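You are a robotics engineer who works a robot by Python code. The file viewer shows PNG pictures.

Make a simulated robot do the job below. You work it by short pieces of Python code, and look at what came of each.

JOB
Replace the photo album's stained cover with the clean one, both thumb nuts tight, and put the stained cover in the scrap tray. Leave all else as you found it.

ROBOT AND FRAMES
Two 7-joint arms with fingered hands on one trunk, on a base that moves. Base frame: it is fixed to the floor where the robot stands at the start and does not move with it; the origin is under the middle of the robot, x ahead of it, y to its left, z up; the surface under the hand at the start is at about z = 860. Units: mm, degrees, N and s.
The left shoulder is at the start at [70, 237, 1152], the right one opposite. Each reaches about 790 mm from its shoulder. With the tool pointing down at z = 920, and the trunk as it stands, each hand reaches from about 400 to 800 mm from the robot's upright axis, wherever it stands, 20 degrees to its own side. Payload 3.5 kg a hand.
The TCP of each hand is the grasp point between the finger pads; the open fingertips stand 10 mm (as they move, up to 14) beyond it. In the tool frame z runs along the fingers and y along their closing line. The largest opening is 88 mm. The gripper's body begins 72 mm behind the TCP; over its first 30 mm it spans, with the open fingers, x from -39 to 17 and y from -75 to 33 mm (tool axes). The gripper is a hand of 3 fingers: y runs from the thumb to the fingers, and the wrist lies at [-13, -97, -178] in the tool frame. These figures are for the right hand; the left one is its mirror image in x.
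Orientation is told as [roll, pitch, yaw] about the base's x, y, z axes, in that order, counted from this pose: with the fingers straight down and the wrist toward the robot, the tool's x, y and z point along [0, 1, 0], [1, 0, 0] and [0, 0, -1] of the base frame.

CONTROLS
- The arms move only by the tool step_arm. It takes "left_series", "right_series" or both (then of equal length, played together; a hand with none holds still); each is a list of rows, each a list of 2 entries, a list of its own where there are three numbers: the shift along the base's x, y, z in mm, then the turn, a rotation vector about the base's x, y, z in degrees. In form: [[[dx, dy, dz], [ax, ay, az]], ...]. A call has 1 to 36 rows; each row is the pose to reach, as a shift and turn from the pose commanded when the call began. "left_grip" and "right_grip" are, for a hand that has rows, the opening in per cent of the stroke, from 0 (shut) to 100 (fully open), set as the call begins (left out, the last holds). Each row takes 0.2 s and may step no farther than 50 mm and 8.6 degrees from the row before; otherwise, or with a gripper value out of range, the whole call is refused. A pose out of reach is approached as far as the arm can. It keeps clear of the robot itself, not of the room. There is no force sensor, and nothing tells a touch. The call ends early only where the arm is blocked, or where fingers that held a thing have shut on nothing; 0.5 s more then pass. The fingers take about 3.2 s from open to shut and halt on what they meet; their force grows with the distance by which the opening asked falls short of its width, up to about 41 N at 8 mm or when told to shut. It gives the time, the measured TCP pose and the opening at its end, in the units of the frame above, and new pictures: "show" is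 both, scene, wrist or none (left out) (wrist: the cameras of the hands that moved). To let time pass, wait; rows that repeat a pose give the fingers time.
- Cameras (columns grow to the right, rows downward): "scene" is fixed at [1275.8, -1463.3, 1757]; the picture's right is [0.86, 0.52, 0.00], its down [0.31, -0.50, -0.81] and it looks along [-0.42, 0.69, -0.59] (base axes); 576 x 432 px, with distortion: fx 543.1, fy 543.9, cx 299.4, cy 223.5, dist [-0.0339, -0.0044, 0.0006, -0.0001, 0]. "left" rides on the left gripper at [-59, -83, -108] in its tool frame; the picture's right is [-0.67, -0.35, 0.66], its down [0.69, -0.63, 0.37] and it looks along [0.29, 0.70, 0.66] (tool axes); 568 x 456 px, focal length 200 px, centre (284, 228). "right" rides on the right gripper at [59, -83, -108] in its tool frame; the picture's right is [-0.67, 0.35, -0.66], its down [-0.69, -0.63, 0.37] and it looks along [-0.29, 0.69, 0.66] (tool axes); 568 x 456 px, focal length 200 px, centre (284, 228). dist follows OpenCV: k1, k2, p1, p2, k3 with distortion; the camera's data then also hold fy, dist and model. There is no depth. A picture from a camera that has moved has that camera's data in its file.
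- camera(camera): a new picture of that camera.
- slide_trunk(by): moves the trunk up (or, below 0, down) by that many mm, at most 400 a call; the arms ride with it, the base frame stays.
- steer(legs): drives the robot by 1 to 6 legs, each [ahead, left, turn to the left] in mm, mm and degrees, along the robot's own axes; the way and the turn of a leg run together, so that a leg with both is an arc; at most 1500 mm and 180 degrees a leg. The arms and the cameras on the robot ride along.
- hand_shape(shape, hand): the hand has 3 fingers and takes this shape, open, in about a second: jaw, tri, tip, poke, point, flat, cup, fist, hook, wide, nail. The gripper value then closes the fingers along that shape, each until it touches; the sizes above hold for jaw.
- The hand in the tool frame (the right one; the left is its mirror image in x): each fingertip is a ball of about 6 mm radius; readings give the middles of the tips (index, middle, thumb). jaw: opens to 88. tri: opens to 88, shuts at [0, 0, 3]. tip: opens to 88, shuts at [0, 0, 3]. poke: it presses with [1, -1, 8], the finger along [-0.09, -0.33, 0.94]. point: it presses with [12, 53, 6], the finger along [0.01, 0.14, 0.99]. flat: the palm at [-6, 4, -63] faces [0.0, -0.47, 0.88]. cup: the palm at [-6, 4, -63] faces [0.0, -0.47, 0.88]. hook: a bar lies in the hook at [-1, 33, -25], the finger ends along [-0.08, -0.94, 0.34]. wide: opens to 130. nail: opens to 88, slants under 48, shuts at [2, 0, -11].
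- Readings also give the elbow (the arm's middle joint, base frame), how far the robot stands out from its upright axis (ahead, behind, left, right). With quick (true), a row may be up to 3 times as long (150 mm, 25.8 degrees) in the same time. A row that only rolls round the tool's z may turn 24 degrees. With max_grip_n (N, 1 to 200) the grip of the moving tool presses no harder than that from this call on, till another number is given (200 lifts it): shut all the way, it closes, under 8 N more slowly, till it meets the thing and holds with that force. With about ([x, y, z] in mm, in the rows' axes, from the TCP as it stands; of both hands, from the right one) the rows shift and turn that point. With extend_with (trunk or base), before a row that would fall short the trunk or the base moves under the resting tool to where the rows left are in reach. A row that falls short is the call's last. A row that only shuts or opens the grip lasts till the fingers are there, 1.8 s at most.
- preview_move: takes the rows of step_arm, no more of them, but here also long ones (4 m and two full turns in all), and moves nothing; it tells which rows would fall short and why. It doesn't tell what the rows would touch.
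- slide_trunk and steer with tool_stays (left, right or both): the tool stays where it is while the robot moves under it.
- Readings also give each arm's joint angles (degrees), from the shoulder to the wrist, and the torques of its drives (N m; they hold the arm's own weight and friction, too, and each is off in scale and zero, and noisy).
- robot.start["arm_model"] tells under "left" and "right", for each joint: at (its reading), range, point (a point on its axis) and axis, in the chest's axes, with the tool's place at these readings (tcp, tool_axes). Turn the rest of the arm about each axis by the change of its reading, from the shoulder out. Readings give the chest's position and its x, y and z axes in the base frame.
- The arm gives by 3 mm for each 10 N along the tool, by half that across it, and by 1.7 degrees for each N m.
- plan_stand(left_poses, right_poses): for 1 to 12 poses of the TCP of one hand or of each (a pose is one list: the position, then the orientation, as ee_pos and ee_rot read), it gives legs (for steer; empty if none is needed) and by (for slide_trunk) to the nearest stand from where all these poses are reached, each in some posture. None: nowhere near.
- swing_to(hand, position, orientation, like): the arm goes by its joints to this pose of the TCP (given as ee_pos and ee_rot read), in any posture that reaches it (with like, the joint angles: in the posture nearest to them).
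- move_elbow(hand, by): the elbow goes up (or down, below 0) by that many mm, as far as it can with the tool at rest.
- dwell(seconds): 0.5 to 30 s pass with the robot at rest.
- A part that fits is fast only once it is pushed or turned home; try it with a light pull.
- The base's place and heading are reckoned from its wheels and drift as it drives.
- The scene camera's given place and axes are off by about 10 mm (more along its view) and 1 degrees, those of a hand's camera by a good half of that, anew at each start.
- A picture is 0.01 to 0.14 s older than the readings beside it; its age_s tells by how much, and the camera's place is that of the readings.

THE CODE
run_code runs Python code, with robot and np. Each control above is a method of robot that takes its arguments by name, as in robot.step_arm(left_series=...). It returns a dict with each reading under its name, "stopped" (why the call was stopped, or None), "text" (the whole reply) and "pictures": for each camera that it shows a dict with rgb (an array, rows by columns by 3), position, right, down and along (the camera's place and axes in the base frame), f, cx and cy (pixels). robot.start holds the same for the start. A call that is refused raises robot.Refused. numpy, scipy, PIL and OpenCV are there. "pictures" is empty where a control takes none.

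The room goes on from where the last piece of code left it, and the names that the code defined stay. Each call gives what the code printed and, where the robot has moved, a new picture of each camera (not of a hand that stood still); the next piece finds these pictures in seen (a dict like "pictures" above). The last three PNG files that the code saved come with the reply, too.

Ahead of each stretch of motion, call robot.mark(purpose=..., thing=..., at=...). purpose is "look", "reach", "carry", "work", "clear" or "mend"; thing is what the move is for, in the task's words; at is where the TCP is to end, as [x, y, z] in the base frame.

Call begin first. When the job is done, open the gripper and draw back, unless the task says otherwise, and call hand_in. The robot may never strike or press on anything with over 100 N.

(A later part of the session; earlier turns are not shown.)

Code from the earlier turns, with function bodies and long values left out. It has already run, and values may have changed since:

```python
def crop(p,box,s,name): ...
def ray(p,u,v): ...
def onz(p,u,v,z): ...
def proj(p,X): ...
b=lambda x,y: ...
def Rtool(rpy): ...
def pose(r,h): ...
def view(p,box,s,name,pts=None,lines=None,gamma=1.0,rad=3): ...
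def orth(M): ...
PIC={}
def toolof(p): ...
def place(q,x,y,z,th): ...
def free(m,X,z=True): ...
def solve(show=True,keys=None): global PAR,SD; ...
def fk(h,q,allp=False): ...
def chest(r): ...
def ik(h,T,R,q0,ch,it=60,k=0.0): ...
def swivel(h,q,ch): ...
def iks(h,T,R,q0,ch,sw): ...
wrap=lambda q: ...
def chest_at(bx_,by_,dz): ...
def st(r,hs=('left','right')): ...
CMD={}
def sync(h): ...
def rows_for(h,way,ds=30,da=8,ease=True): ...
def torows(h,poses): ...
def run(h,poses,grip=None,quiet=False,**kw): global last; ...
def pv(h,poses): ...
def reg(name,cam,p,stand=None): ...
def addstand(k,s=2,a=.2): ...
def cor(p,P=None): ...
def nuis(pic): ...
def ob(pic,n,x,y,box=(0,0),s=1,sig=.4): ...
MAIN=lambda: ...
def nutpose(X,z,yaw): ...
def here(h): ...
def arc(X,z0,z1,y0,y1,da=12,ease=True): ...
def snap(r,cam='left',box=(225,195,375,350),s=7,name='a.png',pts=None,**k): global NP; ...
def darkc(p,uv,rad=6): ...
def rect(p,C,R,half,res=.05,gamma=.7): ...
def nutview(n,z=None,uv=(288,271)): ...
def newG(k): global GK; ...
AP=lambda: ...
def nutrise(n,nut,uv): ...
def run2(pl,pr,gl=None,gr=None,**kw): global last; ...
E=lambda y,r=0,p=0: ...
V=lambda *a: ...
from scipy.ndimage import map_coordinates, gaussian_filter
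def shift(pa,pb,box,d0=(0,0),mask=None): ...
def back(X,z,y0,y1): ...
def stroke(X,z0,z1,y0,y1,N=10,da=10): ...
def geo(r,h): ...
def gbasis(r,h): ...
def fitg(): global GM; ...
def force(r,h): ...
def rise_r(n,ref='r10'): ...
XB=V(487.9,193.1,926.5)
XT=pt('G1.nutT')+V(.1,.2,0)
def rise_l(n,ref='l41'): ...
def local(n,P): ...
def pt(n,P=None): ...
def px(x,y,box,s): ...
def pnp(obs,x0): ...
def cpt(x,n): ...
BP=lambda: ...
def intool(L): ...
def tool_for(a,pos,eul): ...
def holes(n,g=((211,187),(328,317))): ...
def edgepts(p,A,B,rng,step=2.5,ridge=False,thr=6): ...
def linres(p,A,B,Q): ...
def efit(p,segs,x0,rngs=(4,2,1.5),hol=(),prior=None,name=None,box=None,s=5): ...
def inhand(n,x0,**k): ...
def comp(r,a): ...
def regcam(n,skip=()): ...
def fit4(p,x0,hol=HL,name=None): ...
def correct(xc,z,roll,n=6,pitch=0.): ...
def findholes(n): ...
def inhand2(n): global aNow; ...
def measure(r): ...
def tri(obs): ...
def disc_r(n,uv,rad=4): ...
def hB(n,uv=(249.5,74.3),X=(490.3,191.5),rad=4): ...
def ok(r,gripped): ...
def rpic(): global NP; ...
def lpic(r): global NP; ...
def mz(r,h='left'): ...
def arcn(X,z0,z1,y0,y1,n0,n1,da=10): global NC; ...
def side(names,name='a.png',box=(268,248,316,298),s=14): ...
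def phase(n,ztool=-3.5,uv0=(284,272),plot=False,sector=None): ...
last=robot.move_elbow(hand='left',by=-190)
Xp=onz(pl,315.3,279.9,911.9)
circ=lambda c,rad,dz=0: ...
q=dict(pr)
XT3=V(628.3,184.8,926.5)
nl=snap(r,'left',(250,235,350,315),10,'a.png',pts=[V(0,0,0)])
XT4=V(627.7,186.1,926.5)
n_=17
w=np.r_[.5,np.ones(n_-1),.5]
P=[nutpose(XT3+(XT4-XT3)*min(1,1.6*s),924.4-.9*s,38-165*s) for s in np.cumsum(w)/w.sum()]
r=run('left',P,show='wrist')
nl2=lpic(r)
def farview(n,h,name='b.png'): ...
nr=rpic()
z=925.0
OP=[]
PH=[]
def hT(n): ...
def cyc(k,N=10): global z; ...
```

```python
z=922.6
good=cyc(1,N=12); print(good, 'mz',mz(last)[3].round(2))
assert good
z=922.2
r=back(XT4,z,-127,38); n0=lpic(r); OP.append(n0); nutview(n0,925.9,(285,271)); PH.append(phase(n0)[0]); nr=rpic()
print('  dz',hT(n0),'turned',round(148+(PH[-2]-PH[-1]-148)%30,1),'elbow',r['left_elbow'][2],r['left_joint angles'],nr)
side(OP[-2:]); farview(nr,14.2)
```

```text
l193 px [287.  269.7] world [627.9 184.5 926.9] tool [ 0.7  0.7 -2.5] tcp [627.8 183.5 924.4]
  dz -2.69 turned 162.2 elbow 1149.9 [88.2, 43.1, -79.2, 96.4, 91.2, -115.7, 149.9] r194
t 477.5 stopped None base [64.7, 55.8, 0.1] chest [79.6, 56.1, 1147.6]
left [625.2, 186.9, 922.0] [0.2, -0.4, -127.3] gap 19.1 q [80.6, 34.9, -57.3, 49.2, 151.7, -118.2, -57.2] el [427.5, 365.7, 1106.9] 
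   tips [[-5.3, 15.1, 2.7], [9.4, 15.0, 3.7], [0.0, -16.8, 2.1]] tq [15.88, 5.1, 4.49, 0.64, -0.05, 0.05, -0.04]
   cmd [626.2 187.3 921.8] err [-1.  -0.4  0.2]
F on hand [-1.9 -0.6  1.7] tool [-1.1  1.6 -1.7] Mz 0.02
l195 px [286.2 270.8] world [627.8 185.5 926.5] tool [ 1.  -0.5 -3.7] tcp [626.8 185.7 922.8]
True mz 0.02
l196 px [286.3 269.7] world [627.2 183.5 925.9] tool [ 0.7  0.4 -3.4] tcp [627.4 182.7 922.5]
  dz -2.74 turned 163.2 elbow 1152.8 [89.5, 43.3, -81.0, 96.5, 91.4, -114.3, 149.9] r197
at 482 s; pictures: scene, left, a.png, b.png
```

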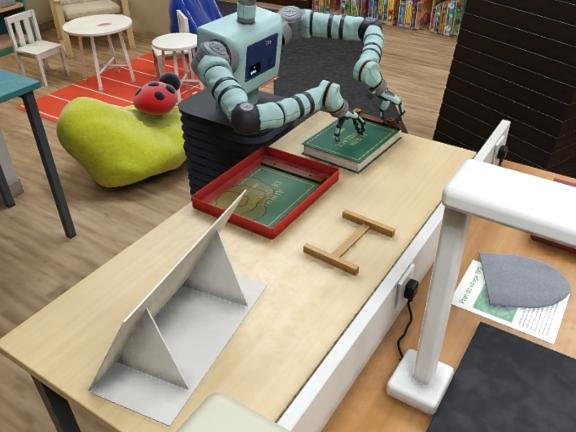

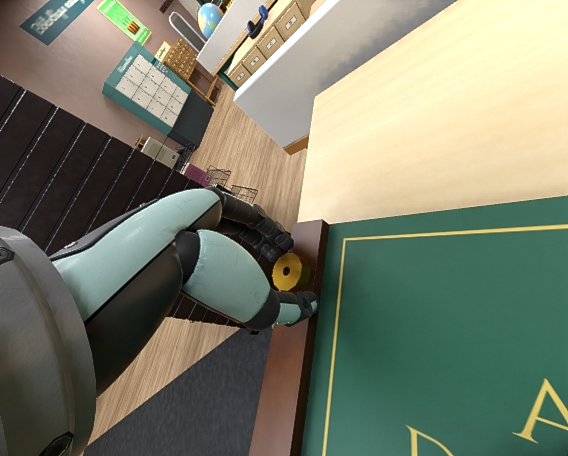

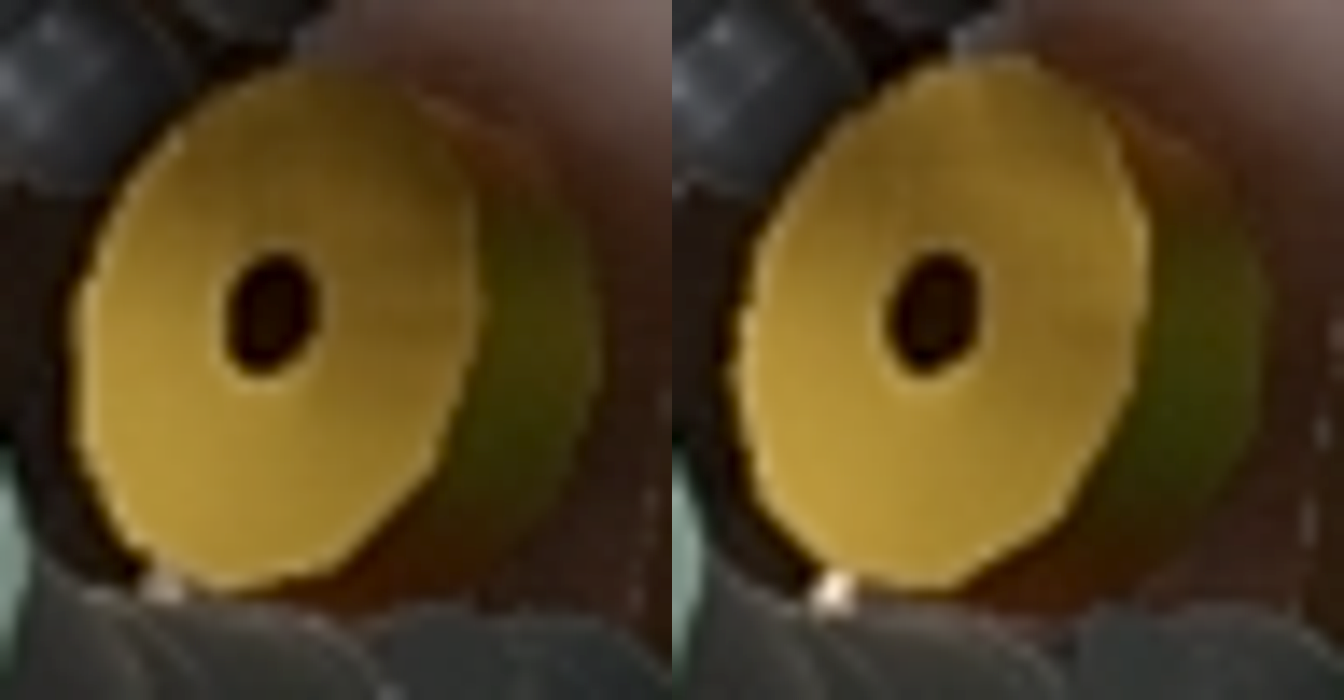

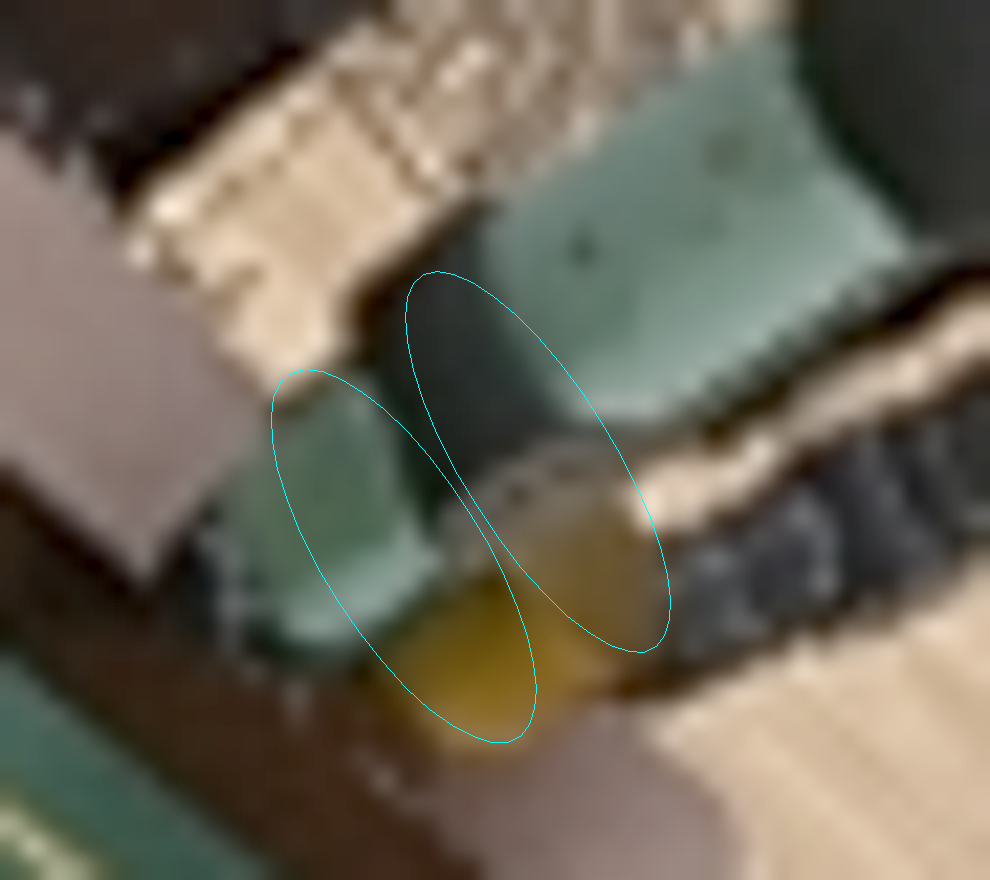

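```python
r=stroke(XT4,z,z-.1,38,-22,N=22,da=7); F=force(r,'left'); print('mz',mz(r)[3].round(2)); nl=lpic(r); nutview(nl,925.8,(285,271)); print(phase(n0),phase(nl)); side([n0,nl])
```

```text
t 487.3 stopped None base [64.7, 55.7, -0.0] chest [80.6, 56.2, 1147.9]
left [626.0, 180.9, 922.2] [-0.4, -0.4, -21.8] gap 19.0 q [78.1, 57.5, -70.7, 104.1, 75.1, -67.5, 69.2] el [381.8, 471.3, 1133.5] 
   tips [[-4.2, 15.3, 3.5], [10.6, 16.0, 3.7], [-3.5, -13.7, 2.4]] tq [13.23, 7.95, 6.98, -1.32, -0.92, -0.67, -0.29]
   cmd [626.9 184.4 922.1] err [-0.9 -3.5  0.1]
F on hand [-1.3 -5.5 -2.6] tool [-5.6  0.8  2.6] Mz 0.22
mz 0.21
l198 px [284.  273.1] world [627.9 184.7 925.8] tool [ 4.2  0.4 -2.3] tcp [626.  181.  923.6]
(np.float64(13.7), np.float64(0.129), np.float64(13.34)) (np.float64(5.7), np.float64(0.191), np.float64(13.11))
at 487 s; pictures: scene, right, left, a.png
```

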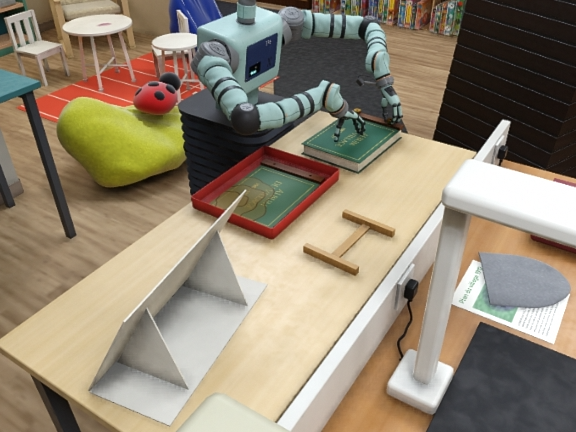

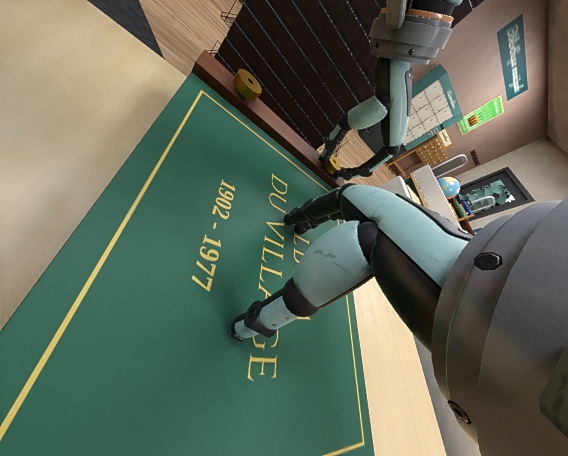

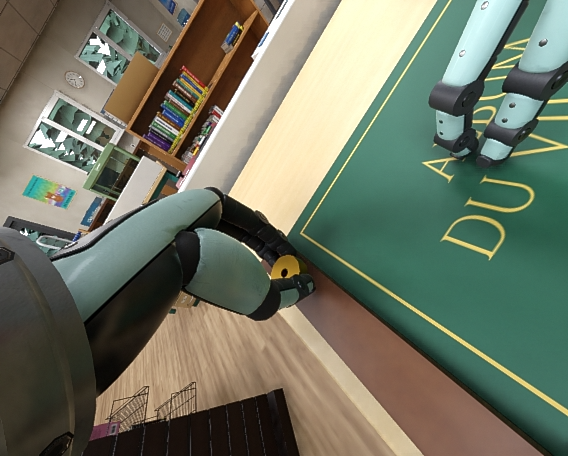

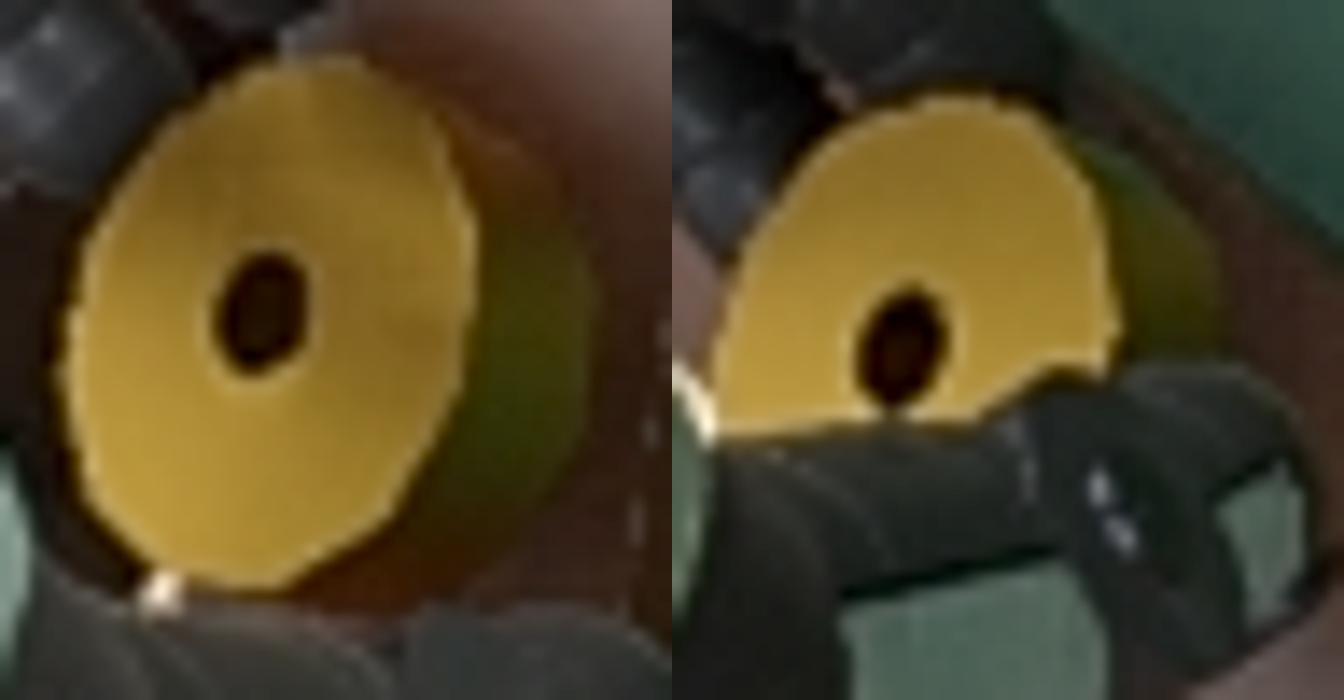

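```python
p0=here('left'); NC=V(0.2,0.1,0)
r=run('left',[p0]+arc(XT4,922.1,922.1,-22,-4,da=12),grip=38,show='wrist')
n1_=lpic(r); nutview(n1_,925.8,(286,270)); print(phase(n1_))
c_=darkc(PIC[n1_],(286,270)); assert np.linalg.norm(c_-V(287,269))<3.5
r=stroke(XT4,922.1,922.0,-4,-29,N=27,da=5); F=force(r,'left'); print('mz',mz(r)[3].round(2)); nl2=lpic(r); nutview(nl2,925.8,(285,271)); print(phase(nl2)); side([n1_,nl2])
```

```text
t 491.4 stopped None base [64.7, 55.8, 0.1] chest [80.7, 57.1, 1147.9]
left [626.6, 185.5, 923.4] [0.0, -0.3, -4.0] gap 34.4 q [80.4, 54.6, -72.8, 105.4, 72.9, -82.1, 95.5] el [390.9, 456.2, 1134.8] 
   tips [[-4.6, 23.3, 3.7], [9.1, 22.8, 2.9], [0.8, -24.2, 1.3]] tq [13.64, 3.89, 6.08, 0.27, -0.25, 0.02, -0.06]
   cmd [627.6 185.9 922.1] err [-1.  -0.4  1.3]
l199 px [288.1 268.3] world [627.7 184.7 925.8] tool [-0.8  0.7 -2.8] tcp [627.1 185.6 923. ]
(np.float64(6.4), np.float64(0.177), np.float64(13.42))
t 494.8 stopped None base [64.7, 55.8, 0.1] chest [78.7, 57.7, 1147.5]
left [628.2, 185.9, 922.9] [0.0, 0.0, -28.8] gap 17.8 q [77.3, 58.4, -69.6, 102.2, 79.3, -63.2, 56.4] el [377.2, 475.9, 1132.2] 
   tips [[-4.6, 16.1, 2.6], [9.4, 13.3, 3.0], [-4.7, -15.5, 2.6]] tq [12.11, 3.62, 5.98, 0.68, 0.09, 0.46, -0.09]
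   cmd [627.5 186.  922. ] err [ 0.7 -0.1  0.9]
F on hand [-0.2  1.6  2. ] tool [ 1.3 -0.9 -2. ] Mz 0.21
mz 0.19
l200 px [289.2 267.6] world [625.2 184.6 925.8] tool [-2.2 -0.1 -3.6] tcp [626.4 186.4 922.2]
(np.float64(0.8), np.float64(0.077), np.float64(13.58))
at 495 s; pictures: scene, right, left, a.png
```

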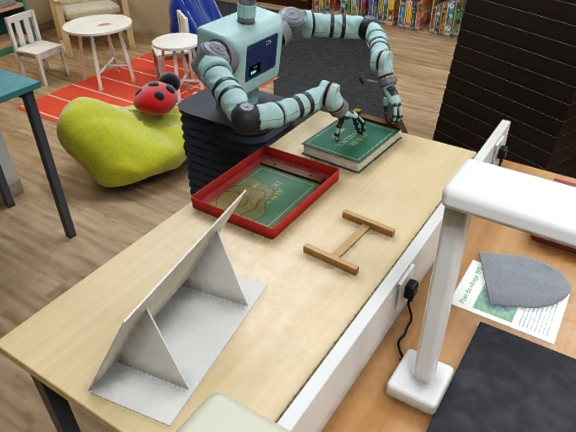

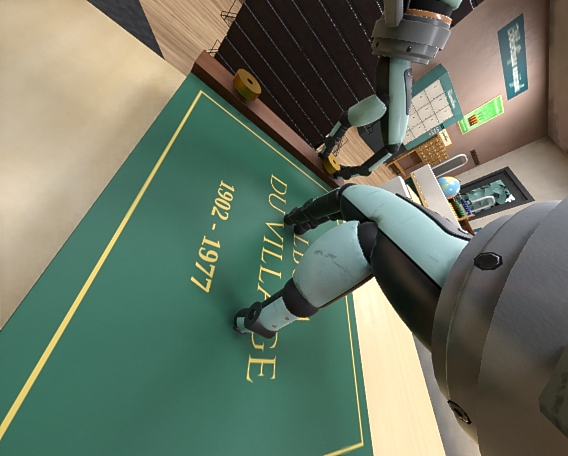

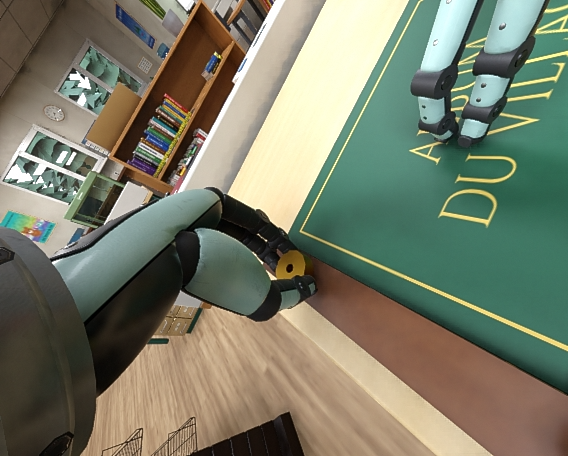

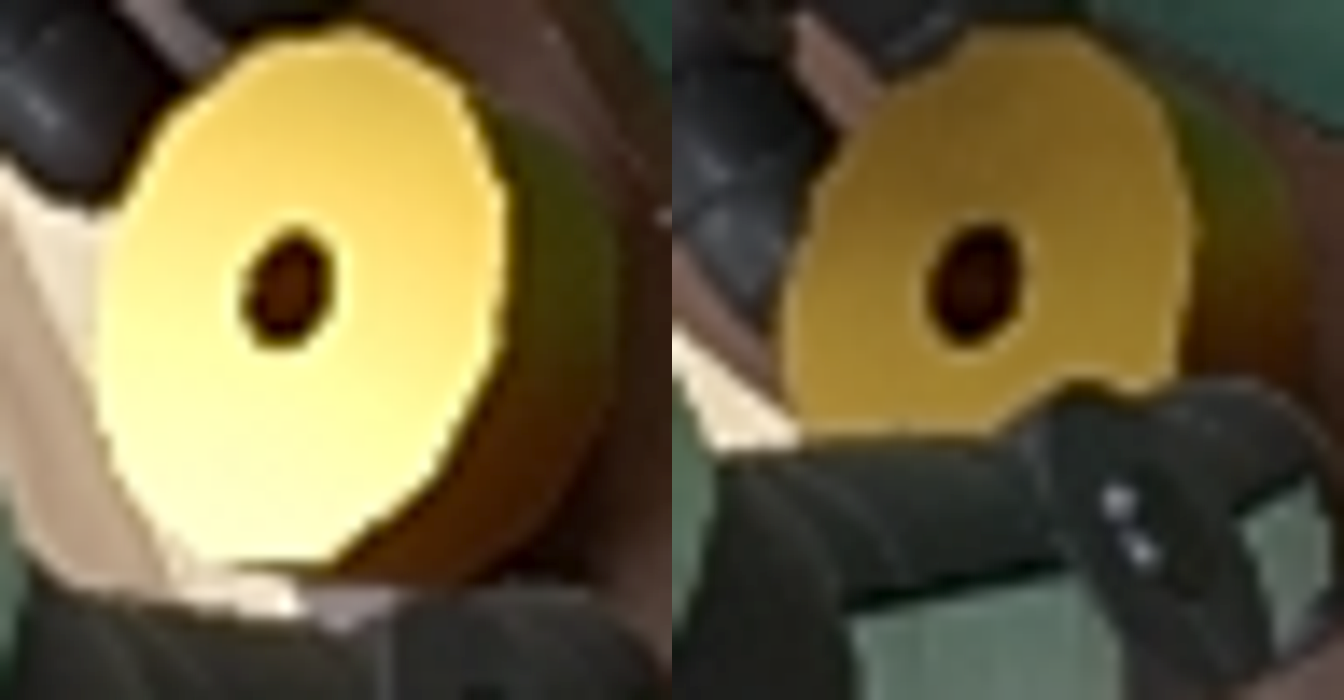

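```python
r=run('left',arc(XT4,922.0,922.0,-29,-46,da=5),show='wrist')
F=force(r,'left'); print('mz',mz(r)[3].round(2)); nl3=lpic(r); nutview(nl3,925.8,(287,269)); print(phase(nl2,uv0=(288,268)),phase(nl3,uv0=(287,269))); side([nl2,nl3])
```

```text
t 498.3 stopped None base [64.7, 55.8, 0.1] chest [78.6, 58.1, 1147.6]
left [630.0, 186.2, 926.0] [0.0, -0.4, -45.8] gap 11.9 q [76.0, 58.6, -67.1, 96.9, 93.4, -57.1, 25.8] el [379.7, 477.3, 1126.0] 
   tips [[-5.2, 10.3, 3.4], [9.0, 8.7, 1.7], [8.3, -4.2, -1.8]] tq [8.95, 2.11, 3.36, 2.74, 1.41, 0.15, 0.21]
   cmd [627.5 186.  922. ] err [2.5 0.2 4. ]
F on hand [7.3 3.1 5.8] tool [ 7.4  2.9 -5.7] Mz -0.03
mz -0.07
l201 px [283.2 267.2] world [637.  185.1 925.8] tool [ 3.7  5.9 -0.8] tcp [630.2 186.8 924.9]
(np.float64(0.7), np.float64(0.077), np.float64(13.58)) (np.float64(4.6), np.float64(0.643), np.float64(13.01))
at 498 s; pictures: scene, left, a.png
```

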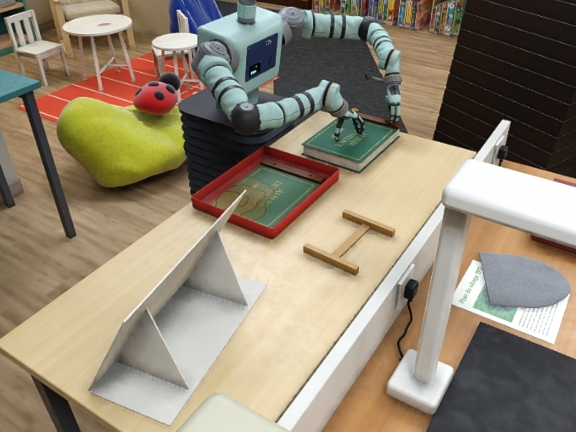

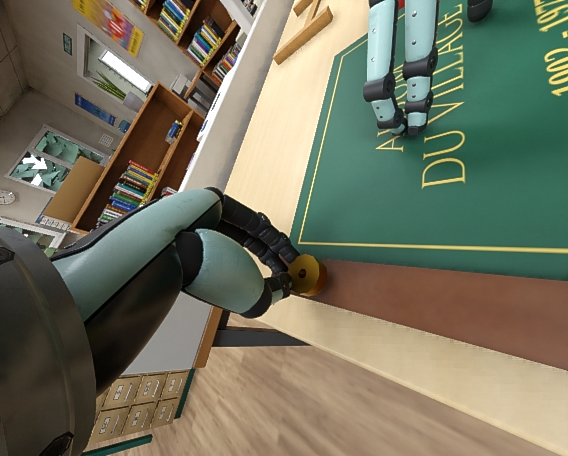

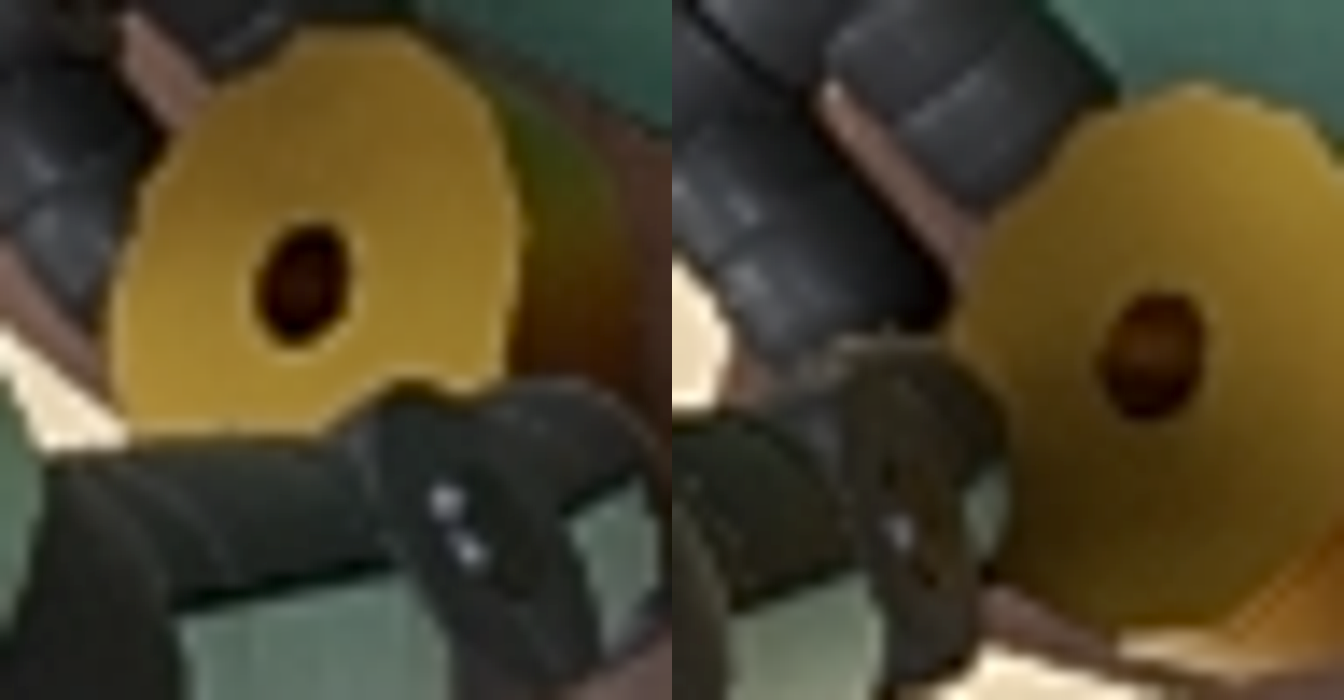

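```python
nutview(nl3,925.8,(302,273)); print(phase(nl3,ztool=-0.5,uv0=(302,273)))
p0=here('left')
robot.mark(purpose='mend',thing='second thumb nut',at=list(p0[0]))
r=run('left',[p0],grip=46,show='wrist'); force(r,'left'); force(r,'right')
nl4=snap(r,'left',(250,235,350,315),10,'a.png',pts=[V(0,0,0)])
nr=rpic(); view(cor(PIC[nr]),(190,30,370,200),6,'b.png',gamma=.7)
```

```text
l201 px [301.7 273.8] world [618.9 188.  925.8] tool [-7.4 -8.7 -0.9] tcp [630.2 186.8 924.9]
(np.float64(2.4), np.float64(0.193), np.float64(13.46))
t 500.4 stopped None base [64.7, 55.8, 0.1] chest [80.2, 57.4, 1147.4]
left [627.0, 184.7, 923.0] [-0.1, -0.2, -45.9] gap 41.5 q [75.7, 58.3, -67.3, 96.8, 93.2, -57.0, 26.0] el [377.6, 477.5, 1126.6] 
   tips [[-5.2, 26.4, 3.0], [8.9, 26.0, 3.4], [0.3, -27.7, 2.7]] tq [12.91, 5.13, 6.41, -0.06, 0.1, 0.39, 0.0]
   cmd [627.5 186.  922. ] err [-0.5 -1.3  1. ]
F on hand [-0.3  0.3  0.3] tool [-0.1 -0.4 -0.3] Mz 0.05
F on hand [-3.4 -0.1 10.8] tool [  3.   -1.3 -10.9] Mz 0.14
pic l202 (250, 235, 350, 315) 10
at 501 s; pictures: scene, left, a.png, b.png
```

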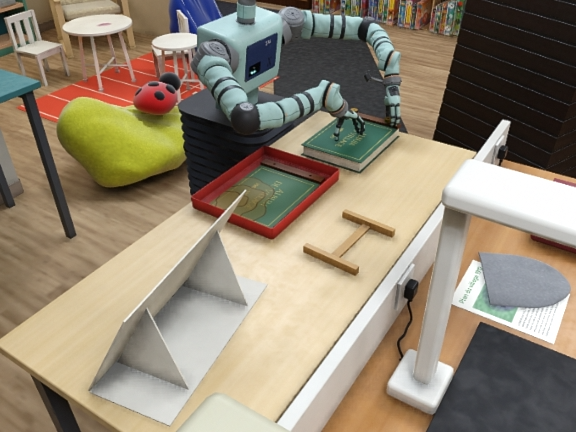

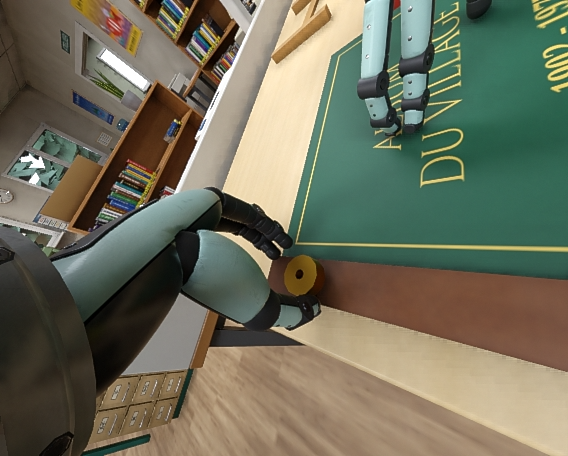

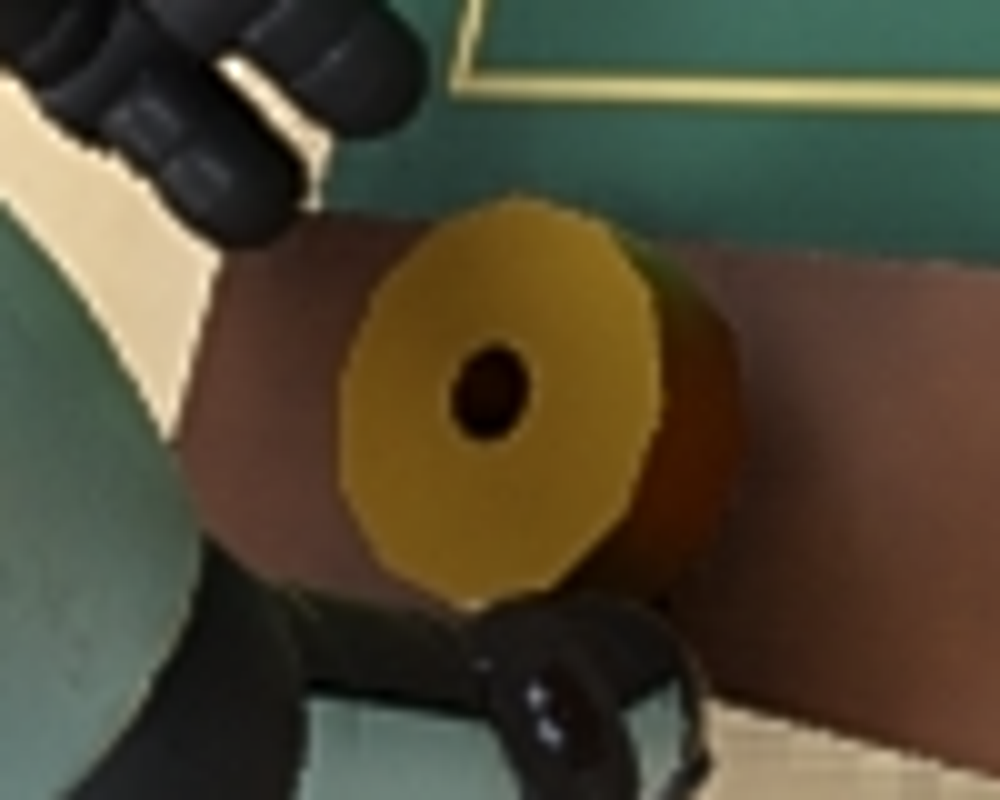

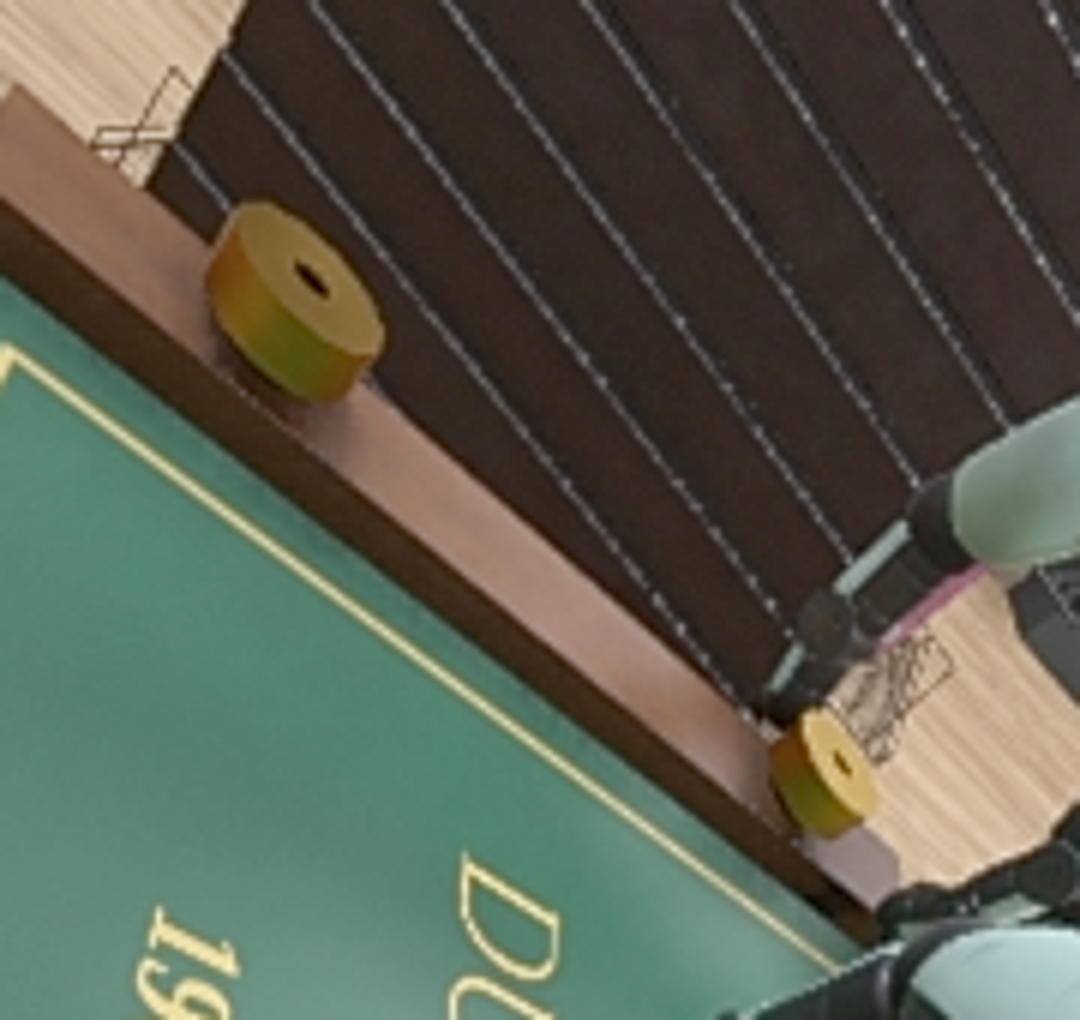

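```python
def albdir(n,Xnut):
    # direction of the gold line along the strip, from a left picture
    p=cor(PIC[n]); g=p['rgb'].astype(float)[...,0]; pts=[]
    xs=np.arange(Xnut[0]-90,Xnut[0]+90,2.0); xs=xs[(xs>470)&(xs<632)]
    for x in xs:
        y0=Xnut[1]-0.05*(x-Xnut[0])-GO; ys=np.arange(y0-5,y0+5,.05); qq=proj(p,np.c_[np.full_like(ys,x),ys,np.full_like(ys,GZ)])
        if qq.min()<2 or qq[:,0].max()>565 or qq[:,1].max()>453: continue
        v=map_coordinates(g,[qq[:,1],qq[:,0]],order=1); gg=map_coordinates(p['rgb'][...,1].astype(float),[qq[:,1],qq[:,0]],order=1)
        if v.max()-np.median(v)<70 or np.median(gg-v)<20: continue
        w=np.clip(v-(v.max()+np.median(v))/2,0,None); pts.append((x,(w*ys).sum()/w.sum()))
    pts=np.array(pts)
    if len(pts)<6: return None
    c=np.polyfit(pts[:,0],pts[:,1],1); return round(np.degrees(np.arctan(c[0])),2),len(pts)
A_=np.array(AP()); print(A_)
print([k for k in PAR if k.startswith('G1') or k.startswith('G0') or k.startswith('G.')][:40])
lst=[]
for k,v in PIC.items():
    if v.get('cam')=='left':
        t,R=toolof(v)
        if t[2]<960 and min(np.linalg.norm(t[:2]-XB[:2]),np.linalg.norm(t[:2]-XT[:2]))<25: lst.append((k,t.round(0).tolist(),round(np.degrees(np.arctan2(R[1,1],R[0,1])))))
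print(lst[:45])
```

```text
[[ 623.7  186.9  926.4]
 [ 488.1  193.7  926.4]
 [ 668.9  199.3  911.9]
 [ 444.3  210.6  911.9]
 [ 667.4  169.9  911.9]
 [ 442.9  181.2  911.9]
 [ 667.4  169.9  901.9]
 [ 442.9  181.2  901.9]
 [ 653.6 -104.4  901.9]
 [ 429.1  -93.1  901.9]
 [ 652.6  155.8  901.9]
 [ 456.1  165.7  901.9]
 [ 640.3  -90.1  901.9]
 [ 443.7  -80.2  901.9]]
['G1x', 'G1y', 'G1th']
[('l3', [501.0, 188.0, 952.0], -135), ('l4', [501.0, 190.0, 923.0], -135), ('l5', [502.0, 192.0, 923.0], -135), ('l6', [499.0, 191.0, 924.0], -85), ('l7', [506.0, 189.0, 926.0], 45), ('l8', [486.0, 194.0, 946.0], -145), ('l12', [488.0, 192.0, 923.0], -140), ('l13', [488.0, 195.0, 923.0], -140), ('l14', [489.0, 193.0, 925.0], 5), ('l16', [489.0, 195.0, 924.0], -140), ('l17', [489.0, 192.0, 925.0], 10), ('l19', [488.0, 192.0, 926.0], 10), ('l21', [488.0, 193.0, 926.0], 10), ('l23', [487.0, 192.0, 928.0], 10), ('l25', [487.0, 192.0, 928.0], 10), ('l27', [488.0, 192.0, 927.0], 18), ('l29', [489.0, 193.0, 928.0], 18), ('l31', [488.0, 193.0, 931.0], 18), ('l38', [624.0, 187.0, 943.0], -127), ('l39', [623.0, 188.0, 922.0], -127), ('l40', [622.0, 187.0, 922.0], -92), ('l41', [625.0, 186.0, 924.0], 38), ('l42', [623.0, 189.0, 924.0], -127), ('l43', [625.0, 187.0, 925.0], 38), ('l44', [623.0, 189.0, 924.0], -127), ('l45', [625.0, 186.0, 925.0], 38), ('l46', [623.0, 189.0, 925.0], -127), ('l47', [624.0, 186.0, 926.0], 38), ('l48', [625.0, 186.0, 927.0], 38), ('l49', [625.0, 185.0, 926.0], 38), ('l50', [624.0, 185.0, 929.0], 38), ('l51', [625.0, 186.0, 929.0], 38), ('l52', [624.0, 187.0, 930.0], 38), ('l53', [622.0, 187.0, 942.0], 38), ('l106', [489.0, 190.0, 947.0], 18), ('l108', [490.0, 190.0, 932.0], 18), ('l110', [490.0, 189.0, 926.0], 18), ('l112', [487.0, 195.0, 925.0], -152), ('l114', [491.0, 189.0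, 924.0], 16), ('l116', [488.0, 193.0, 926.0], -152), ('l118', [490.0, 190.0, 924.0], 16), ('l120', [488.0, 195.0, 924.0], -152), ('l122', [489.0, 190.0, 925.0], 16), ('l124', [487.0, 193.0, 923.0], -152), ('l126', [490.0, 191.0, 925.0], 16)]
at 501 s; pictures: none, as the robot has not moved
```

```python
GO=29.6; GZ=901.9
print('orig',pt('G.nutB') if False else '', {k:round(PAR[k],2) for k in PAR if k[0]=='G'})
def info(n,Xg,zt=926):
    p=cor(PIC[n]); t,R=toolof(PIC[n]); uv0=proj(p,V(Xg[0],Xg[1],zt))[0]; c_=darkc(p,uv0,7); c_=darkc(p,c_); X=onz(p,*c_,zt)
    ph=phase(n,ztool=t[2]-zt,uv0=c_); ad=albdir(n,X)
    print(n,'X',X,'phase',ph[0],'amp',ph[1],'R',ph[2],'album',ad,'rel',None if ad is None else round((ph[0]-ad[0])%30,1))
print('near start'); [info(n,(502,190)) for n in ('l3','l4')]
print('near after slip'); [info(n,XB) for n in ('l8','l12','l13')]
print('near now'); info('l156',(488.8,192.2)); info('l157',(488.9,194.1)); info('l159',(492,191.4))
print('far start'); [info(n,XT) for n in ('l38','l39','l40','l41','l42','l43','l44')]
print('far now'); [info(n,(627.5,184.5)) for n in ('l196','l198','l199')]; info('l200',(625.2,184.6)); [info(n,(618.9,188)) for n in ('l201','l202')]
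```

```text
orig  {'G1x': np.float64(555.77), 'G1y': np.float64(189.74), 'G1th': np.float64(-2.66), 'G2x': np.float64(555.86), 'G2y': np.float64(190.27), 'G2th': np.float64(-2.88)}
near start
l3 X [501.5 190.5 926. ] phase 25.8 amp 0.169 R 13.35 album (np.float64(-4.99), 9) rel 0.8
l4 X [501.6 190.7 926. ] phase 24.7 amp 0.146 R 13.35 album None rel None
near after slip
l8 X [487.6 192.5 926. ] phase 17.5 amp 0.145 R 13.16 album (np.float64(-2.77), 19) rel 20.3
l12 X [488.3 193.  926. ] phase 17.7 amp 0.142 R 13.38 album None rel None
l13 X [487.8 192.8 926. ] phase 17.9 amp 0.056 R 12.88 album None rel None
near now
l156 X [488.7 192.3 926. ] phase 14.9 amp 0.231 R 12.8 album (np.float64(-2.53), 12) rel 17.4
l157 X [488.8 194.3 926. ] phase 15.0 amp 0.095 R 13.3 album None rel None
l159 X [491.8 190.6 926. ] phase 0.4 amp 0.081 R 13.29 album (np.float64(-3.14), 38) rel 3.5
far start
l38 X [623.7 186.3 926. ] phase 26.7 amp 0.168 R 13.2 album (np.float64(-2.78), 38) rel 29.5
l39 X [623.4 187.5 926. ] phase 27.2 amp 0.172 R 13.21 album None rel None
l40 X [623.3 186.9 926. ] phase 27.3 amp 0.083 R 13.75 album (np.float64(-2.77), 39) rel 0.1
l41 X [624.2 186.9 926. ] phase 6.4 amp 0.18 R 13.24 album (np.float64(-2.8), 40) rel 9.2
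l42 X [623.2 187.3 926. ] phase 7.9 amp 0.176 R 13.28 album (np.float64(-2.92), 28) rel 10.8
l43 X [624.7 188.7 926. ] phase 22.8 amp 0.178 R 13.19 album (np.float64(-2.75), 39) rel 25.6
l44 X [623.4 187.8 926. ] phase 21.2 amp 0.189 R 13.32 album (np.float64(-2.82), 30) rel 24.0
far now
l196 X [627.2 183.4 926. ] phase 13.7 amp 0.129 R 13.34 album (np.float64(-3.24), 47) rel 16.9
l198 X [625.2 187.4 926. ] phase 20.5 amp 0.422 R 13.22 album (np.float64(-3.4), 49) rel 23.9
l199 X [627.6 184.6 926. ] phase 6.5 amp 0.182 R 13.47 album (np.float64(-3.27), 48) rel 9.8
l200 X [625.  184.5 926. ] phase 0.5 amp 0.077 R 13.55 album (np.float64(-3.29), 49) rel 3.8
l201 X [618.7 188.  926. ] phase 2.5 amp 0.189 R 13.41 album (np.float64(-1.25), 52) rel 3.8
l202 X [615.1 186.8 926. ] phase 3.5 amp 0.166 R 13.09 album (np.float64(-0.65), 54) rel 4.2
at 501 s; pictures: none, as the robot has not moved
```

```python
p=cor(PIC['l202']); t,R=toolof(PIC['l202']); c_=darkc(p,(298.5,273.7))
Xn=onz(p,*c_,t[2]+3.0); rel=Xn-t; XT5=CMD['left'][0]+rel
NCd=R.T@(onz(p,286.3,270.9,t[2]+3.0)-t); print(XT5,NCd); NC=V(NCd[0],NCd[1],0)
robot.mark(purpose='mend',thing='second thumb nut',at=list(nutpose(XT5,922,-28)[0]))
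r=run('left',rows_for('left',[nutpose(XT5,922.0,-28)],ds=6,da=7),show='wrist')
na=lpic(r); nutview(na,925.8,(286,271)); info(na,(615,187)); side([na],s=12)
```

```text
[617.  187.8 925. ] [ 1.3 -0.1 -3. ]
t 501.7 stopped None base [64.7, 55.8, 0.1] chest [78.6, 56.7, 1148.4]
left [617.3, 185.9, 922.6] [-0.2, -0.2, -27.8] gap 40.5 q [77.2, 59.2, -70.5, 104.8, 77.4, -63.4, 60.3] el [374.5, 478.6, 1136.8] 
   tips [[-5.2, 26.4, 3.0], [8.9, 26.0, 3.4], [-0.5, -26.7, 2.1]] tq [13.04, 4.18, 6.23, 0.14, -0.08, 0.16, -0.03]
   cmd [616.5 186.6 922. ] err [ 0.8 -0.7  0.6]
l204 px [287.2 271.6] world [614.8 186.3 925.8] tool [ 0.2 -1.9 -4.1] tcp [616.4 185.2 921.7]
l204 X [614.7 186.3 926. ] phase 4.0 amp 0.182 R 13.45 album (np.float64(-0.67), 54) rel 4.7
at 502 s; pictures: scene, left, a.png
```

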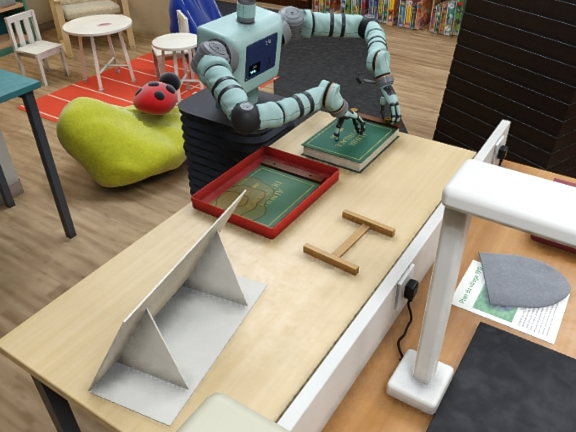

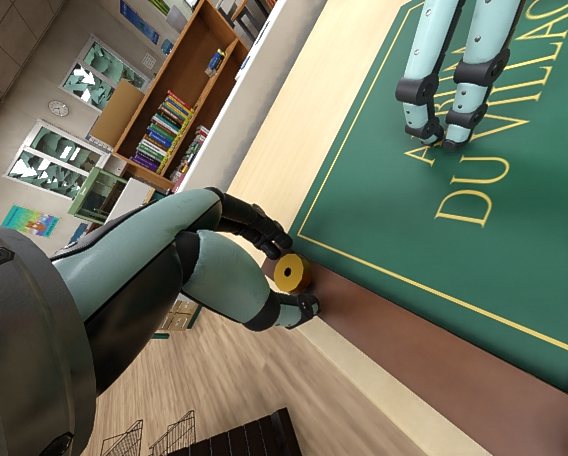

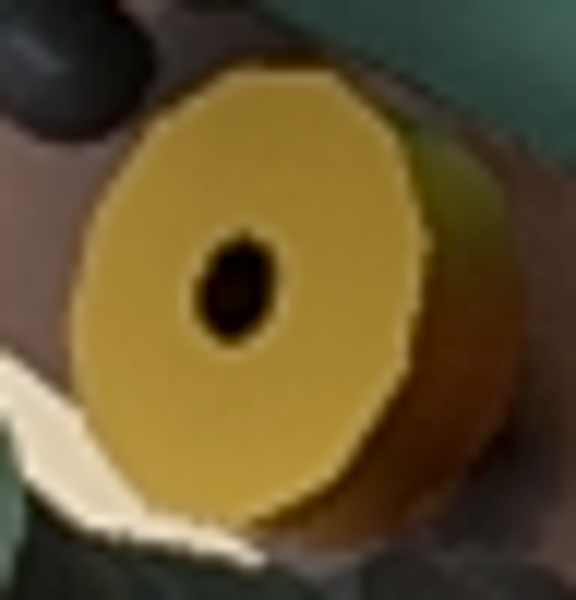

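```python
XT5=XT5+V(-1.0,0.1,0)
robot.mark(purpose='work',thing='second thumb nut',at=list(nutpose(XT5,922,-52)[0]))
r=run('left',[here('left')]+arc(XT5,921.9,921.8,-28,-52,da=5),grip=16,max_grip_n=24,show='wrist')
F=force(r,'left'); print('mz',mz(r)[3].round(2)); nb=lpic(r); nutview(nb,925.8,(285,271)); info(nb,onz(cor(PIC[nb]),*darkc(PIC[nb],(285,271)),926)); side([na,nb])
```

```text
t 504.2 stopped None base [64.7, 55.8, 0.1] chest [78.4, 56.2, 1148.3]
left [613.5, 183.5, 921.8] [-0.2, -0.3, -51.9] gap 18.1 q [75.2, 59.5, -67.6, 97.9, 98.0, -55.8, 17.4] el [372.2, 482.6, 1128.7] 
   tips [[-4.6, 12.8, 3.1], [8.8, 14.9, 2.9], [-4.3, -14.8, 1.7]] tq [12.68, 6.91, 6.55, -1.76, -0.79, -0.08, -0.25]
   cmd [615.1 187.  921.8] err [-1.6 -3.5  0. ]
F on hand [-4.3 -3.1  1.1] tool [-5.3 -0.2 -1.1] Mz 0.16
mz 0.15
l205 px [284.4 273.8] world [615.8 187.7 925.8] tool [ 3.  -1.7 -4.1] tcp [614.5 184.5 921.7]
l205 X [615.5 188.2 926. ] phase 5.1 amp 0.058 R 13.24 album (np.float64(-0.63), 51) rel 5.7
at 504 s; pictures: scene, left, a.png
```

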